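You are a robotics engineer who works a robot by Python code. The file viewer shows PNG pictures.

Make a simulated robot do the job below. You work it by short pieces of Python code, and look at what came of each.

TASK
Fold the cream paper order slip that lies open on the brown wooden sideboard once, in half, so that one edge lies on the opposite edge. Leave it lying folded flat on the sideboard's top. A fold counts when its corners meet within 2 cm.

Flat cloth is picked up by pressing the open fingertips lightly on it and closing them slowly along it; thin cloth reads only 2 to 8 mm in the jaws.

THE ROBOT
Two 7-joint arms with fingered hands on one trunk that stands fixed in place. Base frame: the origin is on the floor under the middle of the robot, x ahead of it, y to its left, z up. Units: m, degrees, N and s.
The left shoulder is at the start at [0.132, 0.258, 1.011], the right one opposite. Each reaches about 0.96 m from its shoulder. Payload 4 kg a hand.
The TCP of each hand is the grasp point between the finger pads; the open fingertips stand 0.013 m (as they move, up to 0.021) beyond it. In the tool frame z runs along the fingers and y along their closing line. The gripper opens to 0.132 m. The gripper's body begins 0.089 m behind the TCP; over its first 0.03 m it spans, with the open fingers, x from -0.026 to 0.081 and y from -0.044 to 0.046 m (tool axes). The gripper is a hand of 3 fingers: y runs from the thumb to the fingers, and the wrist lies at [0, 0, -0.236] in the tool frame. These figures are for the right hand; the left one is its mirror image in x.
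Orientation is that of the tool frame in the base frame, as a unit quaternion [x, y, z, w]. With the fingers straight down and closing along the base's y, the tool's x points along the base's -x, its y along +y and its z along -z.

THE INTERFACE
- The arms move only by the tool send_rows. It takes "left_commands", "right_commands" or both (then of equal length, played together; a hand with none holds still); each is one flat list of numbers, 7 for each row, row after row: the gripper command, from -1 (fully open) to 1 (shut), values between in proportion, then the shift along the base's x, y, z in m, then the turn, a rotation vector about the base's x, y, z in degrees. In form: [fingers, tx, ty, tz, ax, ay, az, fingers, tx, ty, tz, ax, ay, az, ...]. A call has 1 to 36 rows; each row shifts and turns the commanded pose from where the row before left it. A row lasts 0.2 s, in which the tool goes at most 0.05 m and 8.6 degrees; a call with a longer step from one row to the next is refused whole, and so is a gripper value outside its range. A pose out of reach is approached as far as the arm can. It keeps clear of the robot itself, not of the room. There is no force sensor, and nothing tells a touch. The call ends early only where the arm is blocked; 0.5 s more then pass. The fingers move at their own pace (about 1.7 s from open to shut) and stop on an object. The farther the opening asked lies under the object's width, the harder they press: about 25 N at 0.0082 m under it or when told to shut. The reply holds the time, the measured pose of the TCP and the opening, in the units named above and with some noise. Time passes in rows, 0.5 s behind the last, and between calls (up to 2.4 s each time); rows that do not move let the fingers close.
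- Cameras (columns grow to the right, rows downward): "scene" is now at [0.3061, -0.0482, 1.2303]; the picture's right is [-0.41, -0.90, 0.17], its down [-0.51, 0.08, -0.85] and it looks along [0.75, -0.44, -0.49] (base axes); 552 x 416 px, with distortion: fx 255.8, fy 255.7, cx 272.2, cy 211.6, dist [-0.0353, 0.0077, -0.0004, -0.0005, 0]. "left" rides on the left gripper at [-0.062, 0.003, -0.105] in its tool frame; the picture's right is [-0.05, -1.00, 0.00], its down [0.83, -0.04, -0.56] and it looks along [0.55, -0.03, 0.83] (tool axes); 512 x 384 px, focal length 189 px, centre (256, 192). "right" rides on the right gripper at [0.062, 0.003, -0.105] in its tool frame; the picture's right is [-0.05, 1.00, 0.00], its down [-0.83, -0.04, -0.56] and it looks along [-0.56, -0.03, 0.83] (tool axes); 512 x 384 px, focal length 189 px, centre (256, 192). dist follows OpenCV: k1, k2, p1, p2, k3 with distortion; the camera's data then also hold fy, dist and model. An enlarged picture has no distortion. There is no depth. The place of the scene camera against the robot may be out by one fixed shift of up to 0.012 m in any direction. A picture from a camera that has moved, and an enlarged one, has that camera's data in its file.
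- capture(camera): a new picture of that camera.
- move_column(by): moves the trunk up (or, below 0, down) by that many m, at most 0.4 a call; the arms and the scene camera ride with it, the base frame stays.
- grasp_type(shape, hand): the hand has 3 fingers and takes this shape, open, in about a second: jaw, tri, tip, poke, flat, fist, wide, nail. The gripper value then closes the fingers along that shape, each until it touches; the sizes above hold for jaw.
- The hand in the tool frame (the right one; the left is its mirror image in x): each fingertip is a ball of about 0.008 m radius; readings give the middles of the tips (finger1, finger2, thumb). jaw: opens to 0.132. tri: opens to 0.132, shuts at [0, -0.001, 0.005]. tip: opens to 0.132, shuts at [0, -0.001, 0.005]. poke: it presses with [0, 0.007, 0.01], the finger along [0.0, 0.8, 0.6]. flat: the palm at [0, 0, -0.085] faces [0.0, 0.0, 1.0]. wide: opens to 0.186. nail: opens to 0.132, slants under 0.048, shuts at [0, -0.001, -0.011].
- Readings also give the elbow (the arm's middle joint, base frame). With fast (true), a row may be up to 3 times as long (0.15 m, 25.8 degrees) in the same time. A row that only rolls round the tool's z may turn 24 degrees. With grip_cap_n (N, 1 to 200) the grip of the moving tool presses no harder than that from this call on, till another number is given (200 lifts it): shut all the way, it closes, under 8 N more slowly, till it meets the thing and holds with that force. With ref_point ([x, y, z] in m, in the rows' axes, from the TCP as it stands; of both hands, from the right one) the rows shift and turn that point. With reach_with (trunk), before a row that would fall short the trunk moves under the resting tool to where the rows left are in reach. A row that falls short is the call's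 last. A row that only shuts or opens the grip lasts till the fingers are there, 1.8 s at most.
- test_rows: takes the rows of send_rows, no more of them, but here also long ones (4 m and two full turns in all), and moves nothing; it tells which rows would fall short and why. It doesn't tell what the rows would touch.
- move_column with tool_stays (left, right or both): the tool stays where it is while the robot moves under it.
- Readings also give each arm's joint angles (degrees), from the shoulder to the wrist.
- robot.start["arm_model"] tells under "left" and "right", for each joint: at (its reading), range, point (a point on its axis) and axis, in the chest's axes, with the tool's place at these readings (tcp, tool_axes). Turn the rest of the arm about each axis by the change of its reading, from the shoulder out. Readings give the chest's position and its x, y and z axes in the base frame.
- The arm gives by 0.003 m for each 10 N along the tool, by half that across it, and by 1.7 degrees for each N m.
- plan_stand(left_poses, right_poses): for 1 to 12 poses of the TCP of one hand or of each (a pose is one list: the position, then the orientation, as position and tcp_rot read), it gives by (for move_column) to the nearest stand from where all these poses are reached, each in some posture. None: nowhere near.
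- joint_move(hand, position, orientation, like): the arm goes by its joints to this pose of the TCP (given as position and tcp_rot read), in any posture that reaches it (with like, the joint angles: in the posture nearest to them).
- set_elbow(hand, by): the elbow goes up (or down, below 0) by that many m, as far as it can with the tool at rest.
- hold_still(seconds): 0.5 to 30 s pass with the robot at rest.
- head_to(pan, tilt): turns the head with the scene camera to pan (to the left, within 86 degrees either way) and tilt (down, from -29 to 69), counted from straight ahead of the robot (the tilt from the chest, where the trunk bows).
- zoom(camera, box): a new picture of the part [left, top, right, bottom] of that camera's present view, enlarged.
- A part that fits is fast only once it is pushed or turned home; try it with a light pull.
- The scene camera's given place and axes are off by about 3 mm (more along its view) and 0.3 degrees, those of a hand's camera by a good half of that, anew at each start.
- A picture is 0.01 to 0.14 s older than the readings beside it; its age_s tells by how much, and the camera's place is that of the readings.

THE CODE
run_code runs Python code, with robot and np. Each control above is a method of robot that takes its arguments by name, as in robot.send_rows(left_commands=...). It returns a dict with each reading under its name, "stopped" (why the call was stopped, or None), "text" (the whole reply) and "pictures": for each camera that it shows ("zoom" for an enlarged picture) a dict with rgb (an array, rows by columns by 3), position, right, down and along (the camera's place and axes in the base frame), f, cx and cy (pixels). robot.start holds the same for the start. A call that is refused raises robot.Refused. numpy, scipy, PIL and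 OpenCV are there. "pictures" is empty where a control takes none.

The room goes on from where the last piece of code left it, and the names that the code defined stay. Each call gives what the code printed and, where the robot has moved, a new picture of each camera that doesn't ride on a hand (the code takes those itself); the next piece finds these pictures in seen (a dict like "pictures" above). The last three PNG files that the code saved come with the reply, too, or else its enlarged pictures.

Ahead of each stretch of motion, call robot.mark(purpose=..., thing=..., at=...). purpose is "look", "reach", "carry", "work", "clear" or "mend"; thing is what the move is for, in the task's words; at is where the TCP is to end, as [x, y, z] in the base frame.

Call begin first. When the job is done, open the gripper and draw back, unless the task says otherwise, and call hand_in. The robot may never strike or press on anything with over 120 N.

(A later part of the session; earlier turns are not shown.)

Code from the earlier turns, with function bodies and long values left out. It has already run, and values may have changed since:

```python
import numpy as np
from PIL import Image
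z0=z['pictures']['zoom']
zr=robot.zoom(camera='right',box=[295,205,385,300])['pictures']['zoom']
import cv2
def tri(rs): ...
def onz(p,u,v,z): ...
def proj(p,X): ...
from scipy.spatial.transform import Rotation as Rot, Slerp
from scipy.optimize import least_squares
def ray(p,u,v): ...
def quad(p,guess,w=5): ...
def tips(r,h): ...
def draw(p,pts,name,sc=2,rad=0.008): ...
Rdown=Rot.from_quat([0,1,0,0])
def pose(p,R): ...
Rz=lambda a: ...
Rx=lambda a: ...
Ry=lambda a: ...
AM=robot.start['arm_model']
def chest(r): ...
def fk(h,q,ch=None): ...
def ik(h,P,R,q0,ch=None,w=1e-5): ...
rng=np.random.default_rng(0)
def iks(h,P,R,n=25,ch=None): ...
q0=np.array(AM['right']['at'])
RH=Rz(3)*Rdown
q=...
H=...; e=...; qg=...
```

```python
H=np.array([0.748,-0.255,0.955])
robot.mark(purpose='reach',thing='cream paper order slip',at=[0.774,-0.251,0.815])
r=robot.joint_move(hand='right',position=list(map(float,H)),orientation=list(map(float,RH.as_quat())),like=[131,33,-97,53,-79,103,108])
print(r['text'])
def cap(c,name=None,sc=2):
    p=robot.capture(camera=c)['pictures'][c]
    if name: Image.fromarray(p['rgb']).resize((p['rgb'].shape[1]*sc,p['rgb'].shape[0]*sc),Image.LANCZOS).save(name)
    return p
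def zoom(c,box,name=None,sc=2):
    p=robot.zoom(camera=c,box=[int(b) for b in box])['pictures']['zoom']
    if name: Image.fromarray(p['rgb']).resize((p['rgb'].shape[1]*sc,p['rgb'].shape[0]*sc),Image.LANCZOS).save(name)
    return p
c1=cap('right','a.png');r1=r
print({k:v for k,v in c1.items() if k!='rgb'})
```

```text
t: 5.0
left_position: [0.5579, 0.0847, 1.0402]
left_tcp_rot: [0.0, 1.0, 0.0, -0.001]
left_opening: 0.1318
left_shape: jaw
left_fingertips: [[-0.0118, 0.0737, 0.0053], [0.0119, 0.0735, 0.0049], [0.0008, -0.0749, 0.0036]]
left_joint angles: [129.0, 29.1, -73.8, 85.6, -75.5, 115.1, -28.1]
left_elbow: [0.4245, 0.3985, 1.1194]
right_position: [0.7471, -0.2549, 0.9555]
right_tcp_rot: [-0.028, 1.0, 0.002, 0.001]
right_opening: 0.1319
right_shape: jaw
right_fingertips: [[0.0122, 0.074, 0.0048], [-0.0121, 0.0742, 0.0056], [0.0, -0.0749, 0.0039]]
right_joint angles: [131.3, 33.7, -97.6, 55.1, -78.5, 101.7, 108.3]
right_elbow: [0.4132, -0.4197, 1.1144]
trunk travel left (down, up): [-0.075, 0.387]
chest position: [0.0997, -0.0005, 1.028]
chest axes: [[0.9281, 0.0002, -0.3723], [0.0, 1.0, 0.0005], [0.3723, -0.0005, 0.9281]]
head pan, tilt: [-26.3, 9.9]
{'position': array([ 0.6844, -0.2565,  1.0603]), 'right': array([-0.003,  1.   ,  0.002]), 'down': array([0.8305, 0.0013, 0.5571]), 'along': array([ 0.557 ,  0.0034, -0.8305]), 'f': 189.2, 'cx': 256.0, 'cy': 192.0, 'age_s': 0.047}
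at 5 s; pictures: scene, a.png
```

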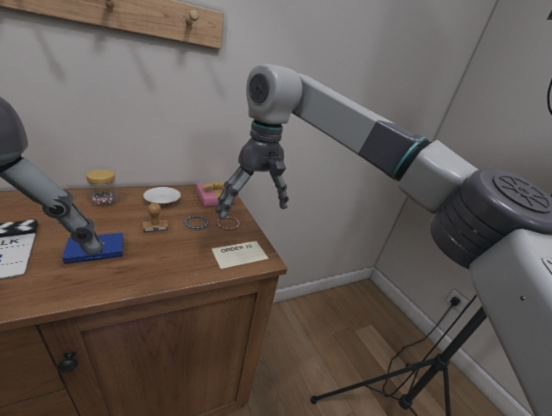

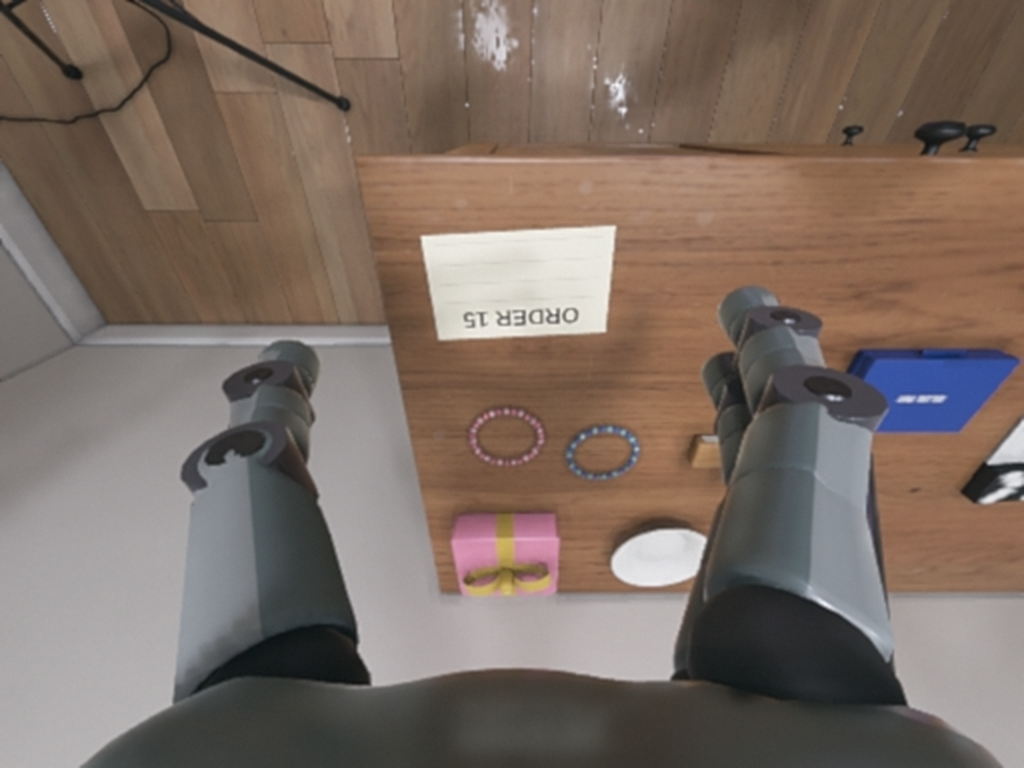

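```python
z1=zoom('right',[196,92,324,188],'a.png')
g=[proj(z1,onz(c1,u/2,v/2,0.8)) for u,v in[(607,331),(438,340),(420,236),(616,226)]]
q1=quad(z1,g,w=6);print(q1)
print('tri hand-hand far right',tri([ray(z1,*q1[1]),ray(zr,195,221)]))
print('tri hand-hand near right',tri([ray(z1,*q1[2]),ray(zr,208.3,132)]))
for i in range(4): print(tri([ray(z1,*q1[i]),ray(z0,*quad(z0,[(107.5,187),(332.5,149),(393.5,236),(154,286)])[i])]))
for z in(0.795,0.80,0.805):
    c=np.array([onz(z1,u,v,z) for u,v in q1]);print(z,c,c.mean(0),np.array([np.linalg.norm(c[i]-c[(i+1)%4]) for i in range(4)]),np.degrees(np.arctan2(-(c[0]-c[1]+c[3]-c[2])[0],(c[0]-c[1]+c[3]-c[2])[1])))
```

```text
[[426.0208 295.8412]
 [ 93.5483 311.1277]
 [ 57.046  103.7055]
 [446.8184  83.2896]]
tri hand-hand far right (array([ 0.8182, -0.3116,  0.7989]), [0.0005, 0.0005])
tri hand-hand near right (array([ 0.7421, -0.3158,  0.799 ]), [0.0003, 0.0003])
(array([ 0.8082, -0.1859,  0.8104]), [0.0025, 0.0025])
(array([ 0.8103, -0.3078,  0.8158]), [0.0007, 0.0007])
(array([ 0.7392, -0.3131,  0.8127]), [0.0002, 0.0002])
(array([ 0.7346, -0.19  ,  0.8097]), [0.0017, 0.0017])
0.795 [[ 0.8137 -0.1836  0.795 ]
 [ 0.8206 -0.3128  0.795 ]
 [ 0.7432 -0.3169  0.795 ]
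 [ 0.7365 -0.1876  0.795 ]] [ 0.7785 -0.2502  0.795 ] [0.1294 0.0775 0.1295 0.0774] 3.0123409197710314
0.8 [[ 0.8113 -0.185   0.8   ]
 [ 0.818  -0.3118  0.8   ]
 [ 0.7421 -0.3158  0.8   ]
 [ 0.7355 -0.1889  0.8   ]] [ 0.7767 -0.2504  0.8   ] [0.1269 0.076  0.1271 0.0759] 3.0123409197710647
0.805 [[ 0.8088 -0.1864  0.805 ]
 [ 0.8154 -0.3107  0.805 ]
 [ 0.741  -0.3146  0.805 ]
 [ 0.7345 -0.1902  0.805 ]] [ 0.7749 -0.2505  0.805 ] [0.1245 0.0746 0.1246 0.0744] 3.0123409197710735
at 5 s; pictures: a.png
```

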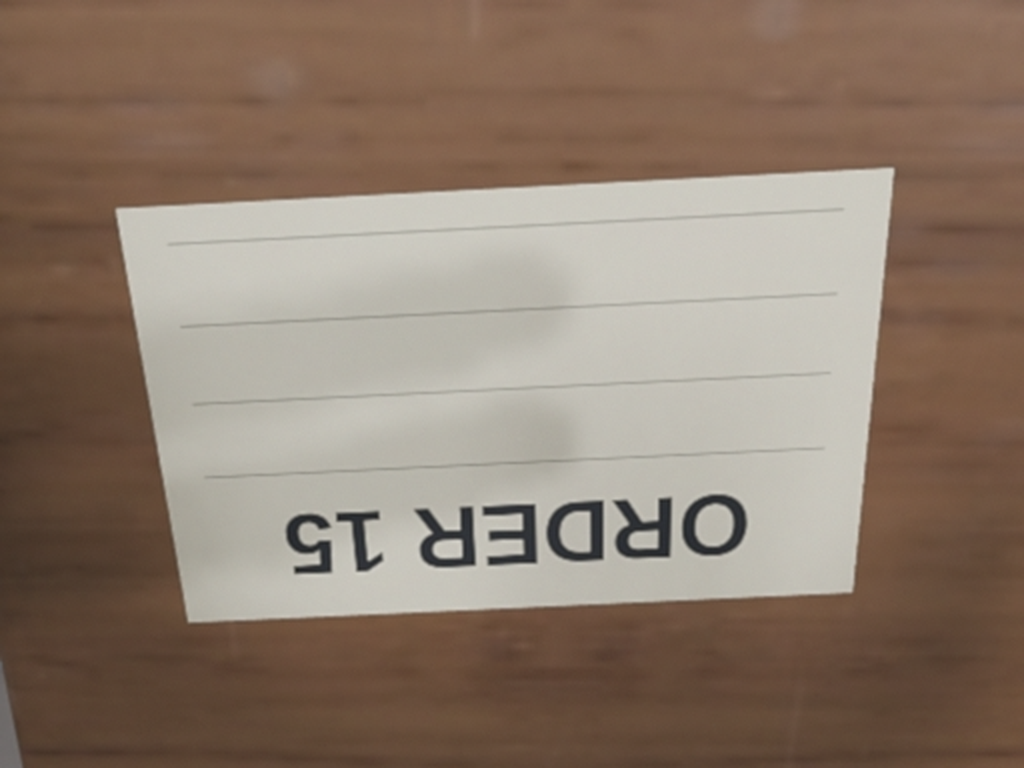

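```python
CMD={'right':[H.copy(),RH,-1.0],'left':[np.array(robot.start['left_position']),Rot.from_quat(robot.start['left_tcp_rot']),-1.0]}
G=lambda o:float(np.clip(1-o/0.066,-1,1))
def ease(n):
    s=np.linspace(0,1,n+1)[1:];return s*s*(3-2*s)
def line(h,P,R,g,n,start=None,gmode='now'):
    P0,R0,g0=start or CMD[h];rv=(R*R0.inv()).as_rotvec()
    return [(P0+(np.array(P)-P0)*s,Rot.from_rotvec(rv*s)*R0,g if gmode=='now' else g0+(g-g0)*(i+1)/n) for i,s in enumerate(ease(n))]
def torows(h,path):
    P0,R0,_=CMD[h];rows=[]
    for P,R,g in path:
        rows+=[float(g),*map(float,np.array(P)-P0),*map(float,(R*R0.inv()).as_rotvec(degrees=True))];P0,R0=np.array(P),R
    return rows
def send(right=None,left=None,test=False,**kw):
    a={}
    if right:a['right_commands']=torows('right',right)
    if left:a['left_commands']=torows('left',left)
    if test: return robot.test_rows(**a)
    r=robot.send_rows(**a,**kw)
    if right:CMD['right']=[np.array(right[-1][0]),right[-1][1],right[-1][2]]
    if left:CMD['left']=[np.array(left[-1][0]),left[-1][1],left[-1][2]]
    if r['stopped']:print('STOPPED',r['stopped'],r['text'])
    global last;last=r
    return r
def show(r,h='right'):
    R=Rot.from_quat(r[h+'_tcp_rot'])
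    print(h,'t',r['t'],'pos',np.array(r[h+'_position']),'err mm',np.round(1000*(np.array(r[h+'_position'])-CMD[h][0]),1),'rot err',np.round((R*CMD[h][1].inv()).as_rotvec(degrees=True),2),'open',r[h+'_opening'])
    print('   tips tool',r[h+'_fingertips'],'\n   tips base',np.round(tips(r,h),4).tolist(),'q',r[h+'_joint angles'])
C=np.array([0.7767,-0.2504,0.800])
path=line('right',[0.7767,-0.2499,0.834],RH,G(0.055),7)
print(send(right=path,test=True)['text'])
r=send(right=path);show(r)
c2=cap('right','a.png');r2=r
```

```text
every row is in reach
right fingertips at the last pose, as now bent (base frame): [[0.761, -0.177, 0.829], [0.785, -0.175, 0.829], [0.781, -0.325, 0.83]]
right t 7.5 pos [ 0.7772 -0.2499  0.8342] err mm [0.5 0.  0.2] rot err [0.23 0.01 0.21] open 0.0551
   tips tool [[0.0114, 0.0344, 0.0049], [-0.012, 0.035, 0.0045], [-0.0007, -0.0359, 0.0033]] 
   tips base [[0.7639, -0.2162, 0.8294], [0.7872, -0.2143, 0.8298], [0.7799, -0.2857, 0.8308]] q [120.9, 31.8, -99.0, 52.5, -81.3, 91.2, 107.1]
at 7 s; pictures: scene, a.png
```

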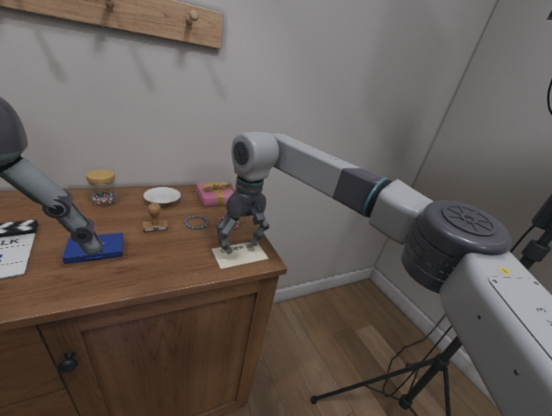

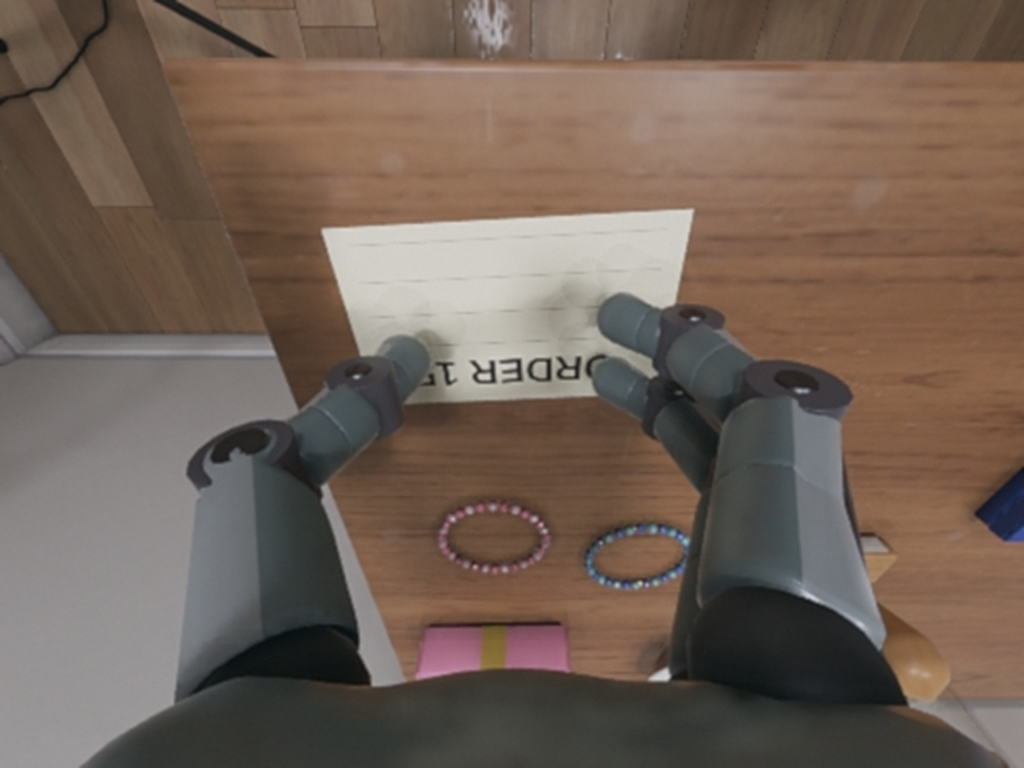

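```python
za=zoom('right',[145,100,209,148],'a.png');zb=zoom('right',[300,90,364,138],'b.png')
zs2=zoom('scene',[195,170,295,275],'c.png')
def corner(p,guess,dirs,L=110,w=10):
    from scipy.ndimage import map_coordinates
    g=p['rgb'].astype(float)[:,:,1]+p['rgb'].astype(float)[:,:,2];lines=[]
    guess=np.array(guess,float);dirs=[np.array(d,float)/np.linalg.norm(d) for d in dirs]
    for t,o in((dirs[0],dirs[1]),(dirs[1],dirs[0])):
        n=np.array([t[1],-t[0]]);n=-n if n@o>0 else n;pts=[]
        for s in np.linspace(20,L,30):
            c=guess+t*s;k=np.arange(-w,w+.01,.25);pr=map_coordinates(g,[c[1]+k*n[1],c[0]+k*n[0]],order=1)
            hi,lo=pr[:6].mean(),pr[-6:].mean();pts.append(c+(-w+np.clip((pr-lo)/(hi-lo),0,1).mean()*2*w)*n)
        vx,vy,x0,y0=cv2.fitLine(np.array(pts,np.float32),cv2.DIST_HUBER,0,.01,.01).ravel();lines.append(np.cross([x0,y0,1],[x0+vx,y0+vy,1]))
    q=np.cross(*lines);return q[:2]/q[2]
ca=corner(za,proj(za,onz(c2,160.5,114,0.8)),[(1,-.05),(.27,1)]);cb=corner(zb,proj(zb,onz(c2,346.5,104,0.8)),[(-1,.05),(-.17,1)])
print(ca,cb)
print(tri([ray(za,*ca),ray(z1,*q1[2])]),tri([ray(zb,*cb),ray(z1,*q1[3])]))
for z in(0.798,0.8,0.802):
    a,b=onz(za,*ca,z),onz(zb,*cb,z);print(z,a,b,np.linalg.norm(a-b),(a+b)/2)
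```

```text
[125.0628 116.0122] [373.8245 116.6495]
(array([ 0.7433, -0.3165,  0.797 ]), [0.0005, 0.0005]) (array([ 0.7357, -0.1893,  0.8021]), [0.0006, 0.0006])
0.798 [ 0.7437 -0.3161  0.798 ] [ 0.7369 -0.1873  0.798 ] 0.12902882430044277 [ 0.7403 -0.2517  0.798 ]
0.8 [ 0.7432 -0.3152  0.8   ] [ 0.7366 -0.1882  0.8   ] 0.1271921150577318 [ 0.7399 -0.2517  0.8   ]
0.802 [ 0.7428 -0.3142  0.802 ] [ 0.7363 -0.189   0.802 ] 0.12535540581502086 [ 0.7396 -0.2516  0.802 ]
at 7 s; pictures: a.png, b.png, c.png
```

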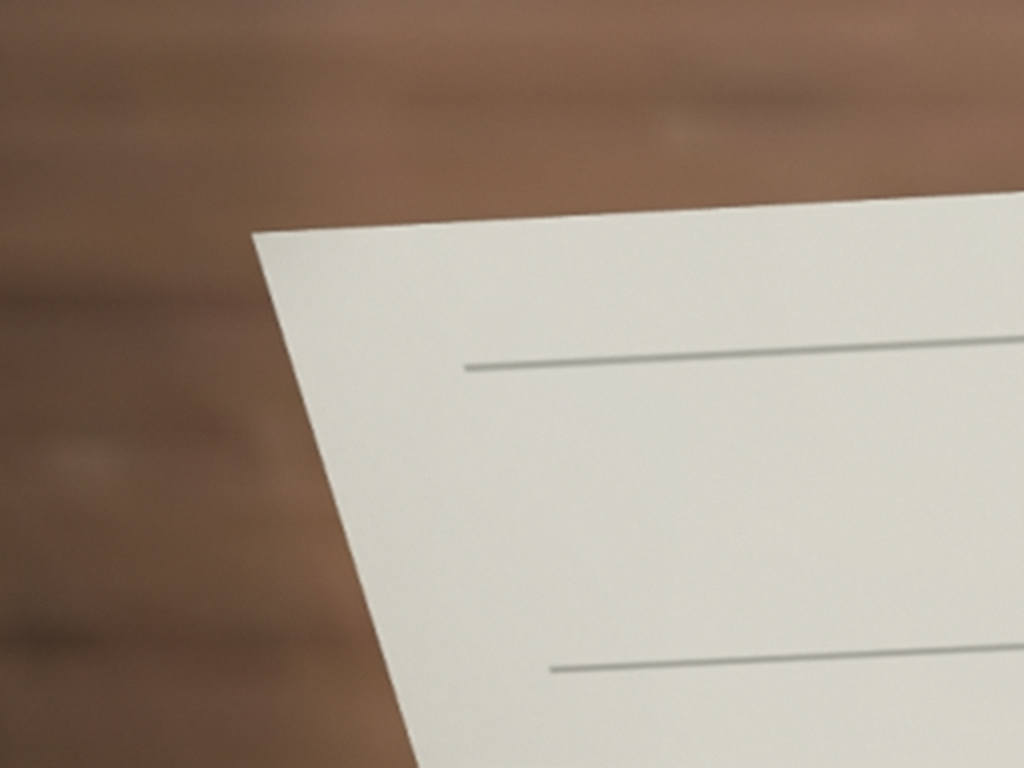

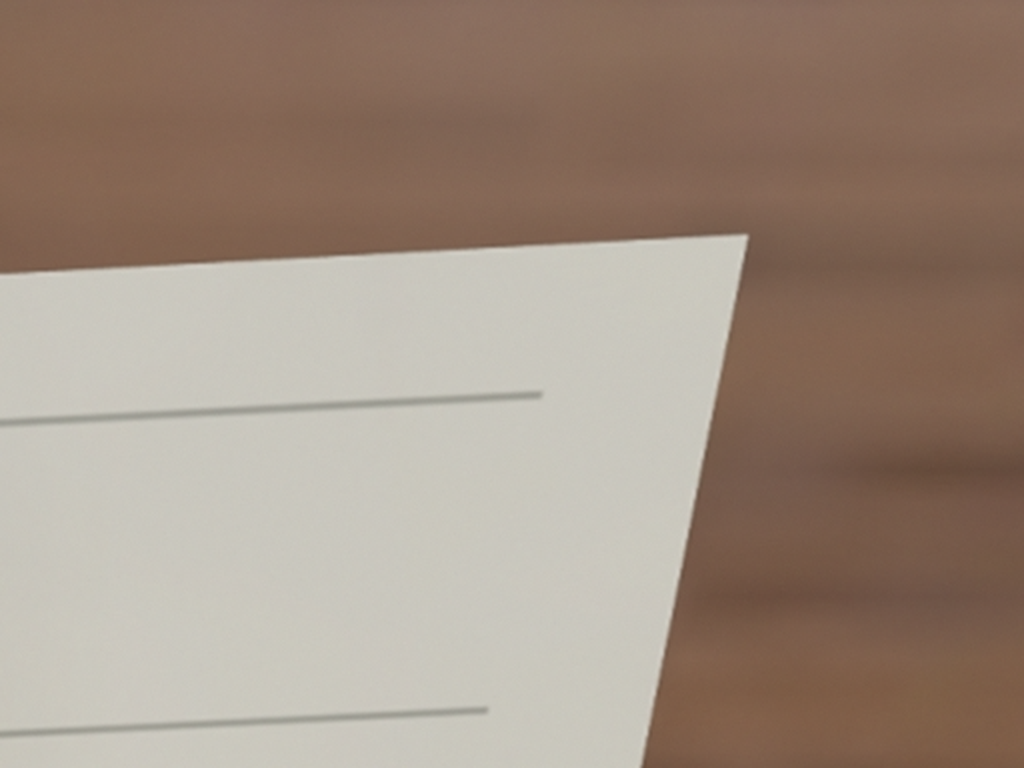

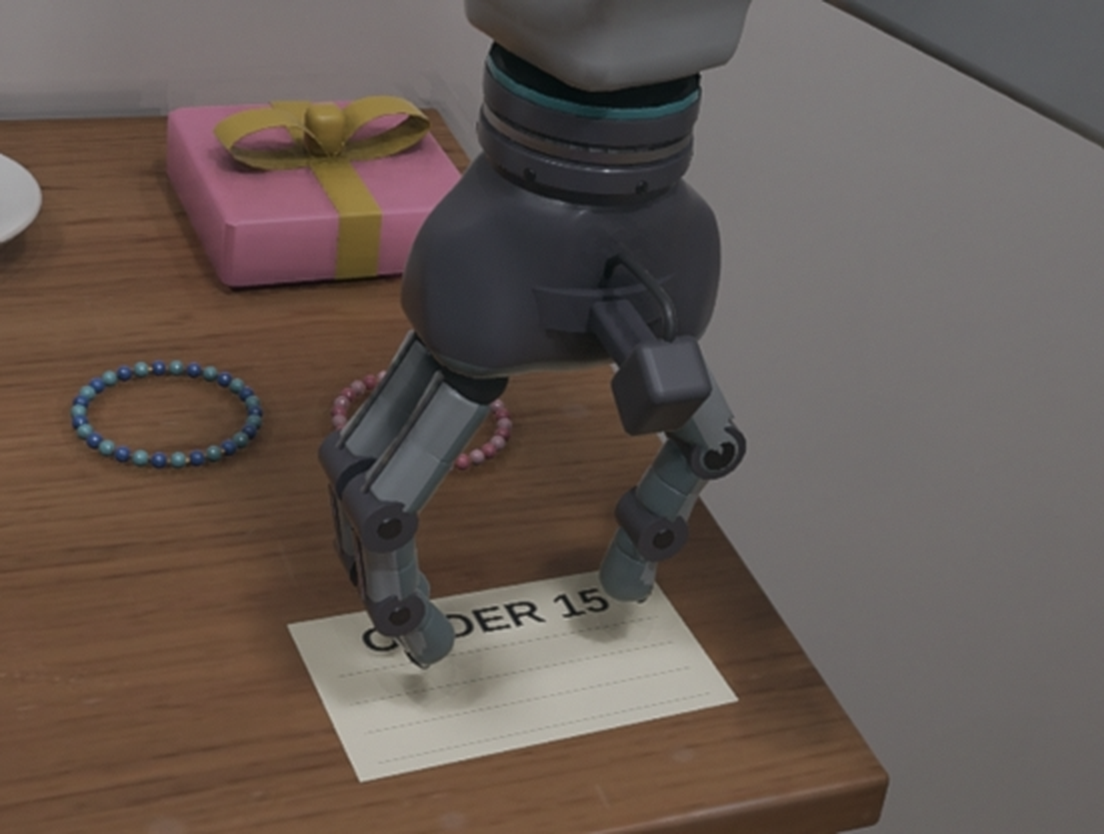

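```python
RG=Rz(2.9)*Rx(0.9)*Rdown
path=line('right',[0.7770,-0.2495,0.8125],RG,G(0.055),5)
r=send(right=path);show(r)
c3=zoom('right',[136,80,376,260],'a.png')
zs3=zoom('scene',[205,222,277,276],'c.png')
```

```text
right t 8.7 pos [ 0.7775 -0.2507  0.815 ] err mm [ 0.5 -1.2  2.5] rot err [-0.1   0.09  0.19] open 0.0551
   tips tool [[0.0114, 0.0344, 0.0049], [-0.012, 0.035, 0.0045], [0.0004, -0.0373, 0.0045]] 
   tips base [[0.7642, -0.2169, 0.8106], [0.7876, -0.215, 0.811], [0.7791, -0.2879, 0.81]] q [119.2, 32.0, -98.9, 52.5, -81.2, 89.6, 106.8]
at 9 s; pictures: scene, a.png, c.png
```

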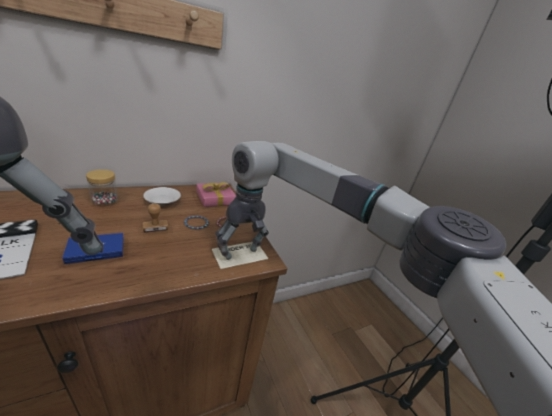

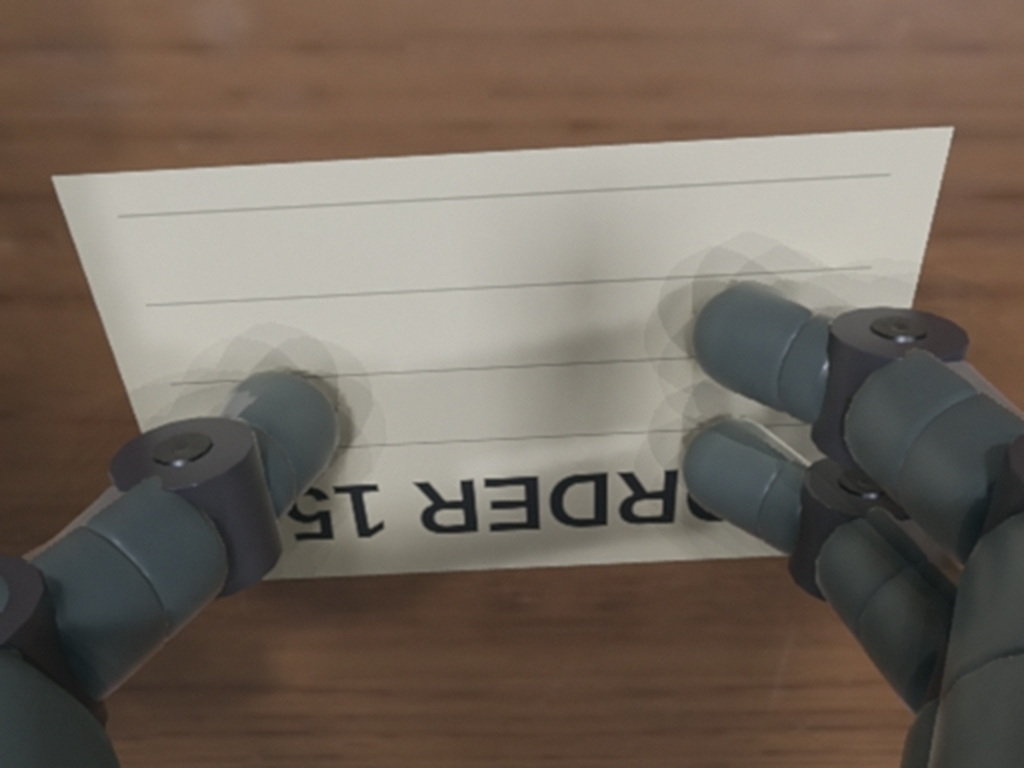

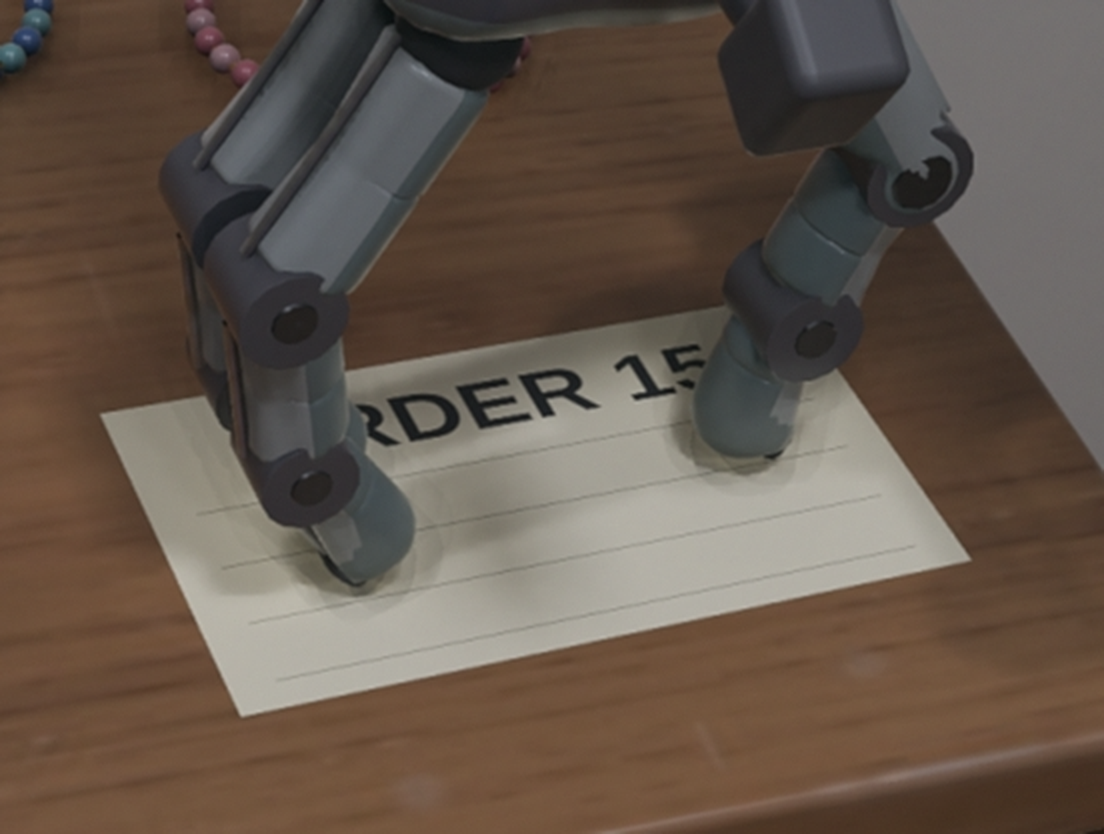

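```python
for i in range(3):
    x=robot.capture(camera='right');print([k for k in x.keys()] if i==0 else '', x['pictures']['right']['position'])
print(x['text'])
zoom('scene',[218,238,242,256],'a.png');zoom('scene',[243,234,267,252],'b.png')
```

```text
['stopped', 'text', 'taken', 'pictures'] [ 0.7158 -0.251   0.919 ]
 [ 0.7158 -0.251   0.919 ]
 [ 0.7158 -0.251   0.919 ]
taken
at 9 s; pictures: a.png, b.png
```

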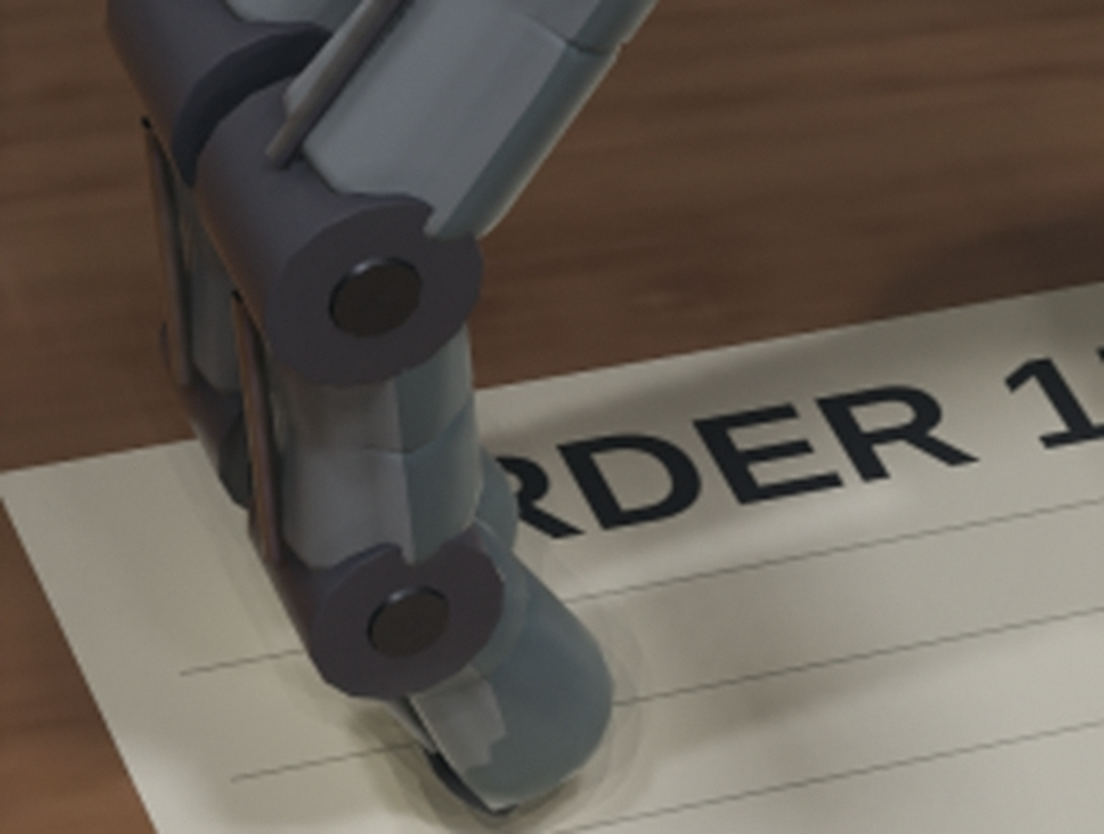

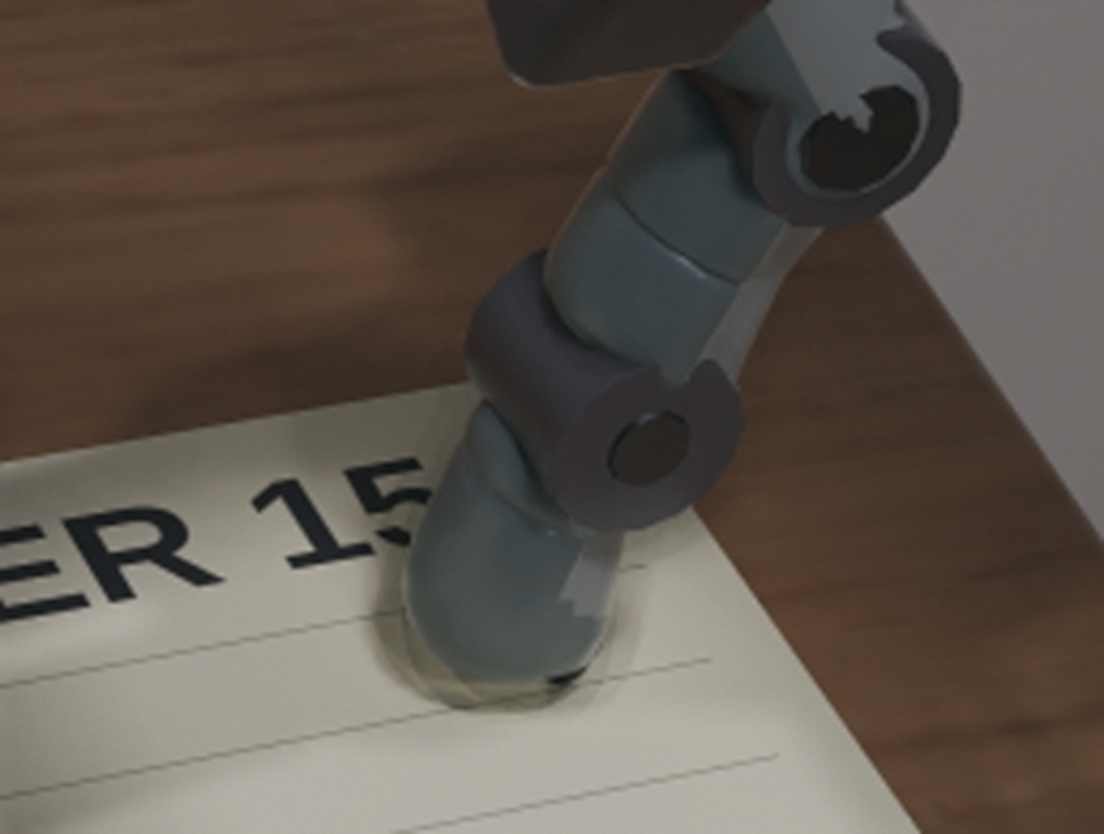

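```python
def nearcorners():
    p=cap('right')
    out=[];ps=[]
    for X,d in(([0.7432,-0.3152,0.8],[(1,-.05),(.33,1)]),([0.7366,-0.1882,0.8],[(-1,.05),(-.2,1)])):
        u,v=proj(p,X);zq=zoom('right',[u-32,v-16,u+32,v+32]);ps.append(zq)
        out.append(corner(zq,proj(zq,X),d,w=18))
    return ps,out
ps,cs=nearcorners()
def height(ps,cs):
    a,b=onz(ps[0],*cs[0],0.8),onz(ps[1],*cs[1],0.8);L=np.linalg.norm(a-b)
    return (ps[0]['position'][2]-0.8)*0.127/L,a,b
print(height([za,zb],[ca,cb]),za['position'],'cmd z 0.834')
print(height(ps,cs),ps[0]['position'],'cmd z 0.8125')
```

```text
(np.float64(0.13829080514948758), array([ 0.7432, -0.3152,  0.8   ]), array([ 0.7366, -0.1882,  0.8   ])) [ 0.7145 -0.2497  0.9385] cmd z 0.834
(np.float64(0.1198193010809959), array([ 0.7435, -0.3143,  0.8   ]), array([ 0.737 , -0.1883,  0.8   ])) [ 0.7158 -0.251   0.919 ] cmd z 0.8125
at 9 s; pictures: 037_zoom.png, 038_zoom.png
```

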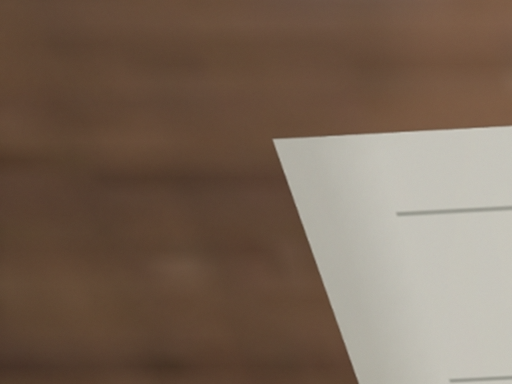

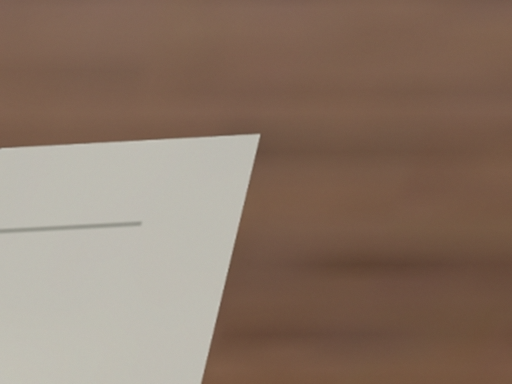

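```python
robot.mark(purpose='work',thing='cream paper order slip',at=[0.777,-0.2495,0.814])
P=np.array([0.7770,-0.2495,0.8138])
path=[(P,RG,G(o)) for o in(0.051,0.047,0.043)]
r=send(right=path);show(r)
c4=zoom('right',[136,80,376,260],'a.png')
zs4=zoom('scene',[205,222,277,276],'c.png')
```

```text
right t 9.8 pos [ 0.7773 -0.2493  0.815 ] err mm [0.3 0.2 1.2] rot err [-0.1  -0.03  0.31] open 0.0415
   tips tool [[0.0121, 0.0306, 0.0054], [-0.0122, 0.0294, 0.0062], [-0.0003, -0.0303, 0.004]] 
   tips base [[0.7635, -0.2194, 0.81], [0.7878, -0.2192, 0.8092], [0.7793, -0.2795, 0.8106]] q [119.2, 31.9, -98.9, 52.4, -81.2, 89.8, 106.8]
at 10 s; pictures: scene, a.png, c.png
```

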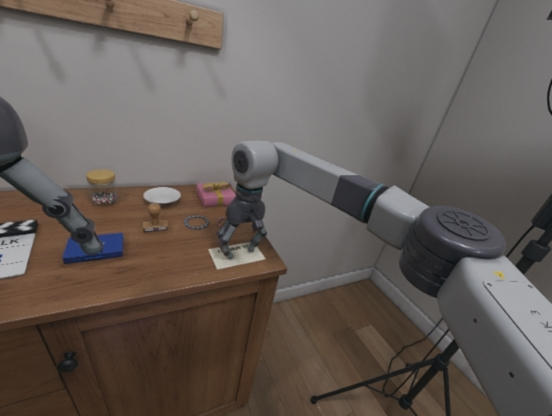

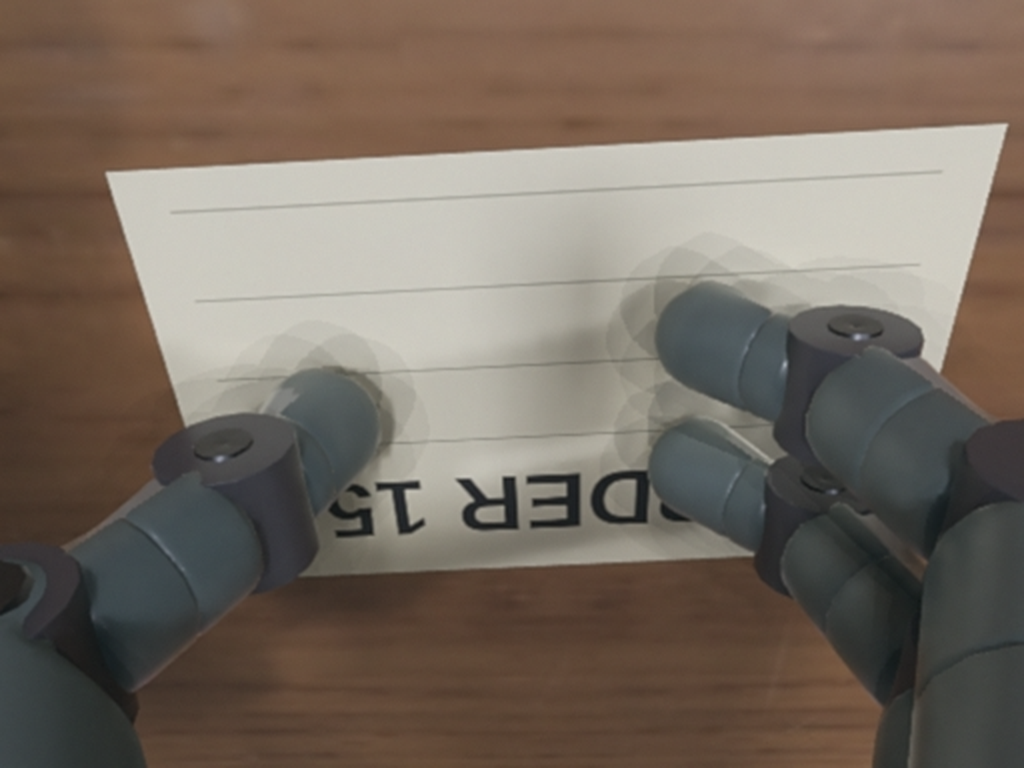

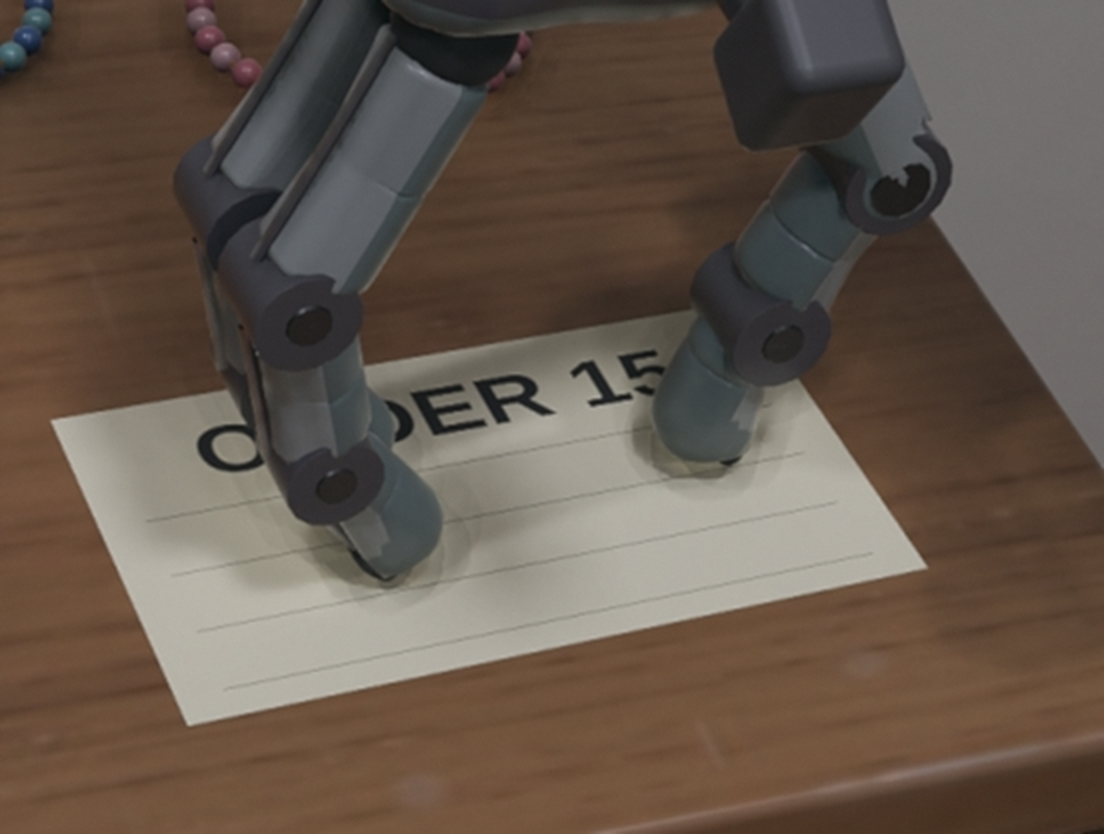

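```python
robot.mark(purpose='mend',thing='cream paper order slip',at=[0.777,-0.2495,0.8125])
RG2=Rz(2.8)*Rx(-0.3)*Rdown
path=[(P,RG,G(0.049)),(P,RG,G(0.055)),(P,RG,G(0.055)),(P,RG2,G(0.055)),(np.array([0.777,-0.2495,0.8115]),RG2,G(0.055))]
r=send(right=path);show(r)
c5=zoom('right',[136,80,376,260],'a.png')
zs5=zoom('scene',[205,222,277,276],'c.png')
```

```text
right t 11.7 pos [ 0.7768 -0.2489  0.8145] err mm [-0.2  0.6  3. ] rot err [ 0.31 -0.21  0.18] open 0.0526
   tips tool [[0.0122, 0.034, 0.0052], [-0.0121, 0.0341, 0.0053], [0.0001, -0.0344, 0.0041]] 
   tips base [[0.7629, -0.2156, 0.8092], [0.7871, -0.2142, 0.8092], [0.7785, -0.2833, 0.8104]] q [119.4, 31.8, -99.2, 52.9, -81.8, 89.6, 107.6]
at 12 s; pictures: scene, a.png, c.png
```

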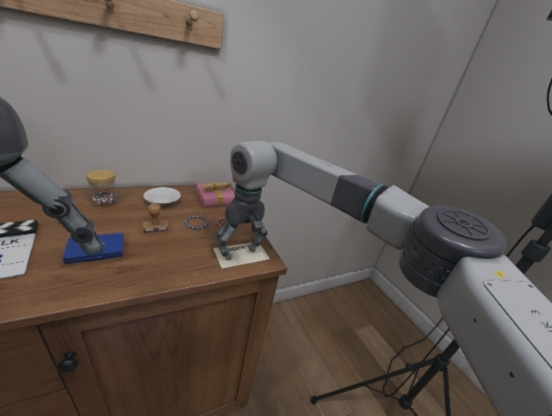

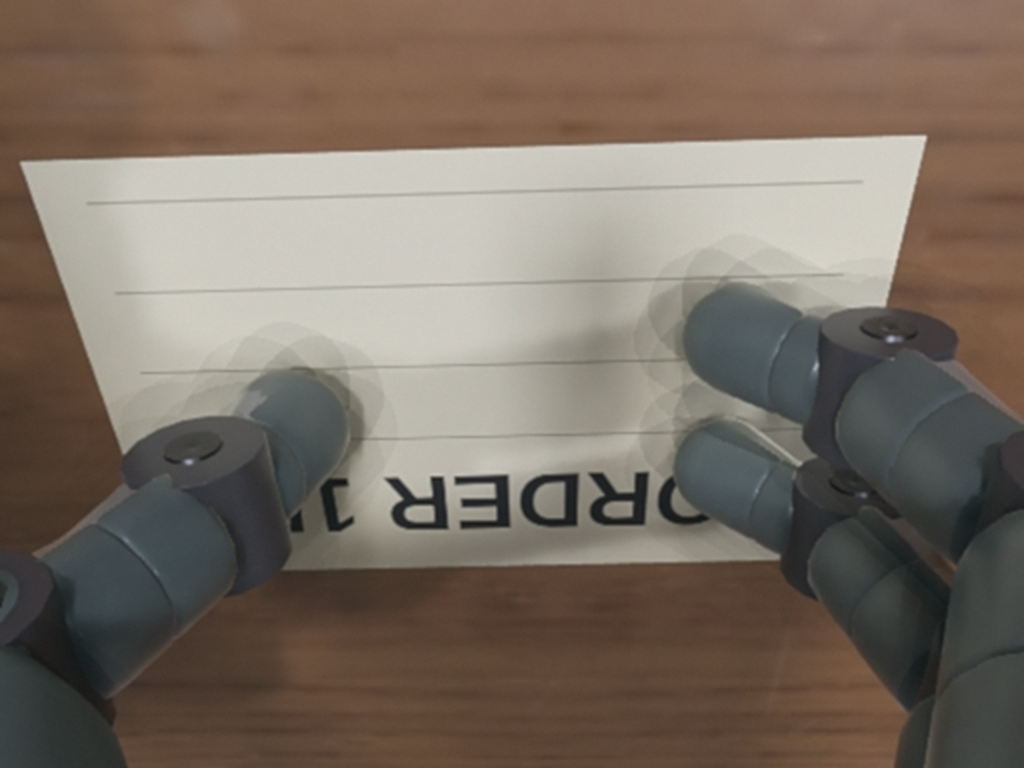

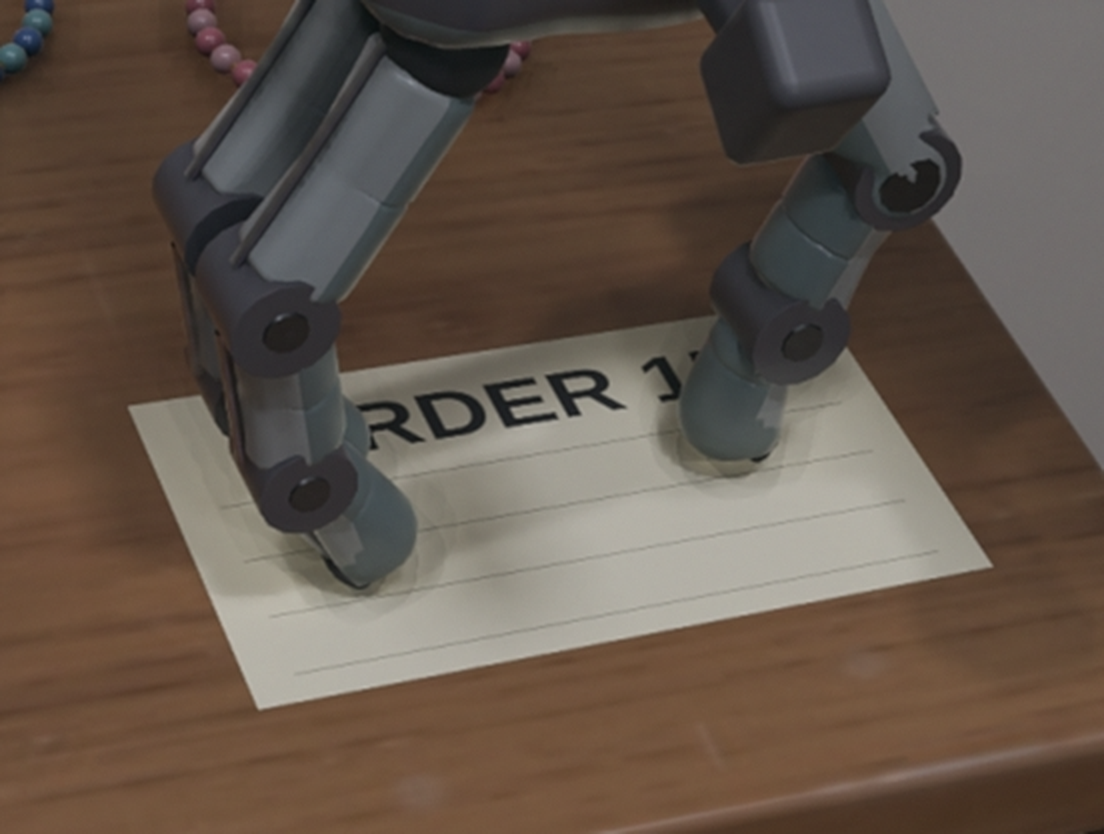

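```python
robot.mark(purpose='work',thing='cream paper order slip',at=[0.777,-0.2495,0.8115])
P=np.array([0.777,-0.2495,0.8115])
path=[(P,RG2,G(o)) for o in(0.0495,0.046,0.0425)]
r=send(right=path);show(r)
c6=zoom('right',[136,80,376,260],'a.png')
zs6=zoom('scene',[205,222,277,276],'c.png')
```

```text
right t 13.4 pos [ 0.7771 -0.2511  0.8136] err mm [ 0.1 -1.6  2.1] rot err [ 0.19 -0.22  0.18] open 0.0438
   tips tool [[0.0125, 0.0305, 0.0045], [-0.0125, 0.0296, 0.0053], [-0.0008, -0.0325, 0.0057]] 
   tips base [[0.7631, -0.2213, 0.809], [0.7881, -0.2209, 0.8083], [0.7796, -0.2835, 0.808]] q [119.4, 31.9, -99.2, 52.8, -81.9, 89.6, 107.6]
at 13 s; pictures: scene, a.png, c.png
```

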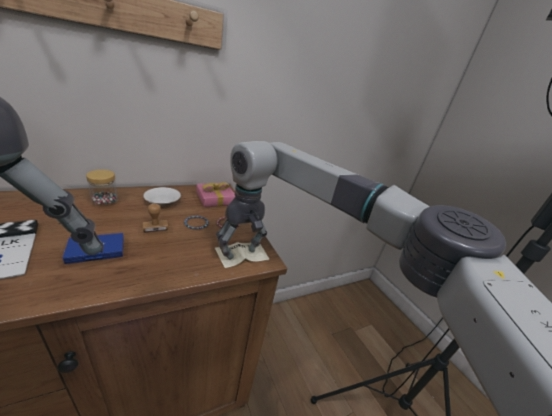

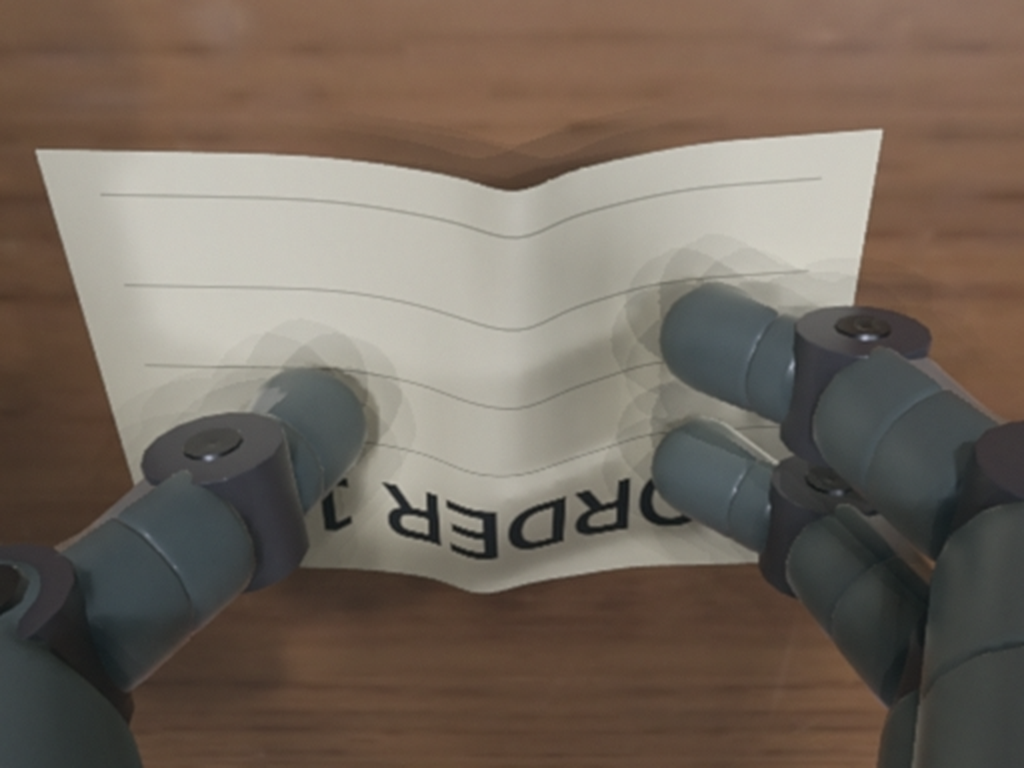

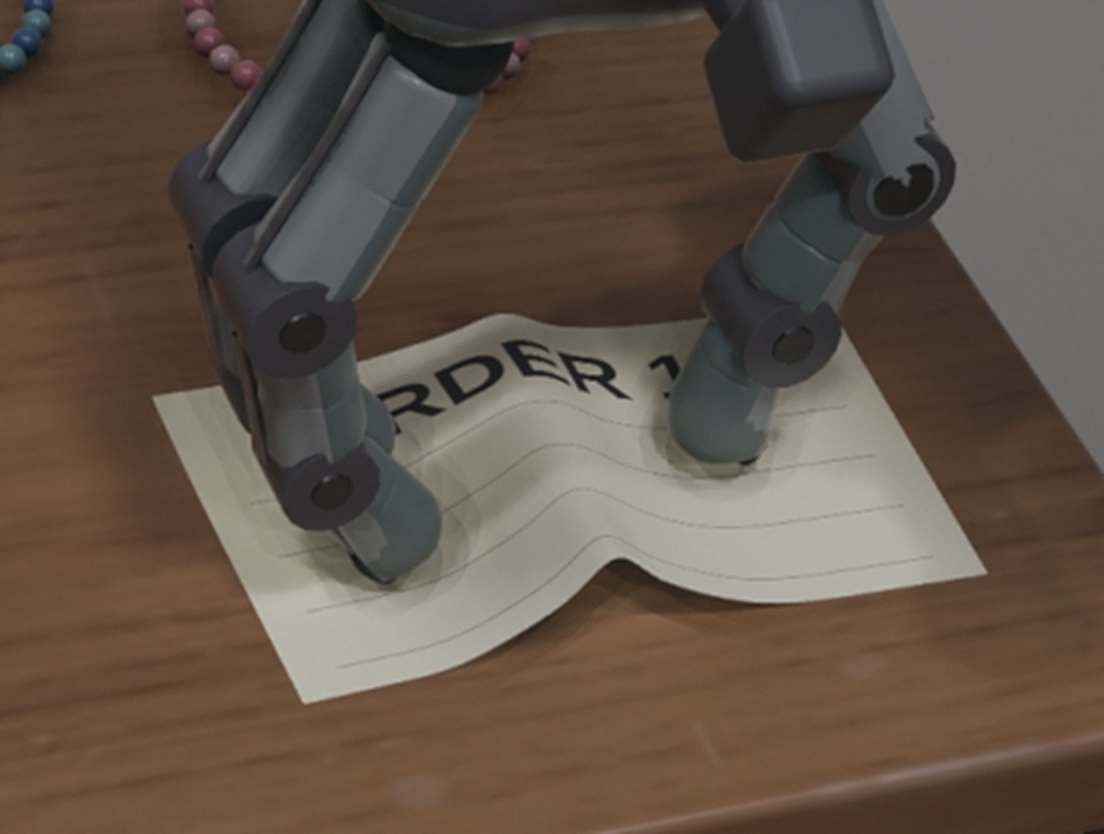

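```python
a6=zoom('right',[206,105,306,180],'a.png');b6=zoom('right',[206,165,306,240],'b.png')
s6=zoom('scene',[228,244,262,269],'c.png')
for n,(u,v) in dict(nearR=(36,150),nearL=(883,129)).items(): print(n,onz(c6,u/2,v/2,0.8))
```

```text
nearR [ 0.7386 -0.3162  0.8   ]
nearL [ 0.7362 -0.1985  0.8   ]
at 13 s; pictures: a.png, b.png, c.png
```

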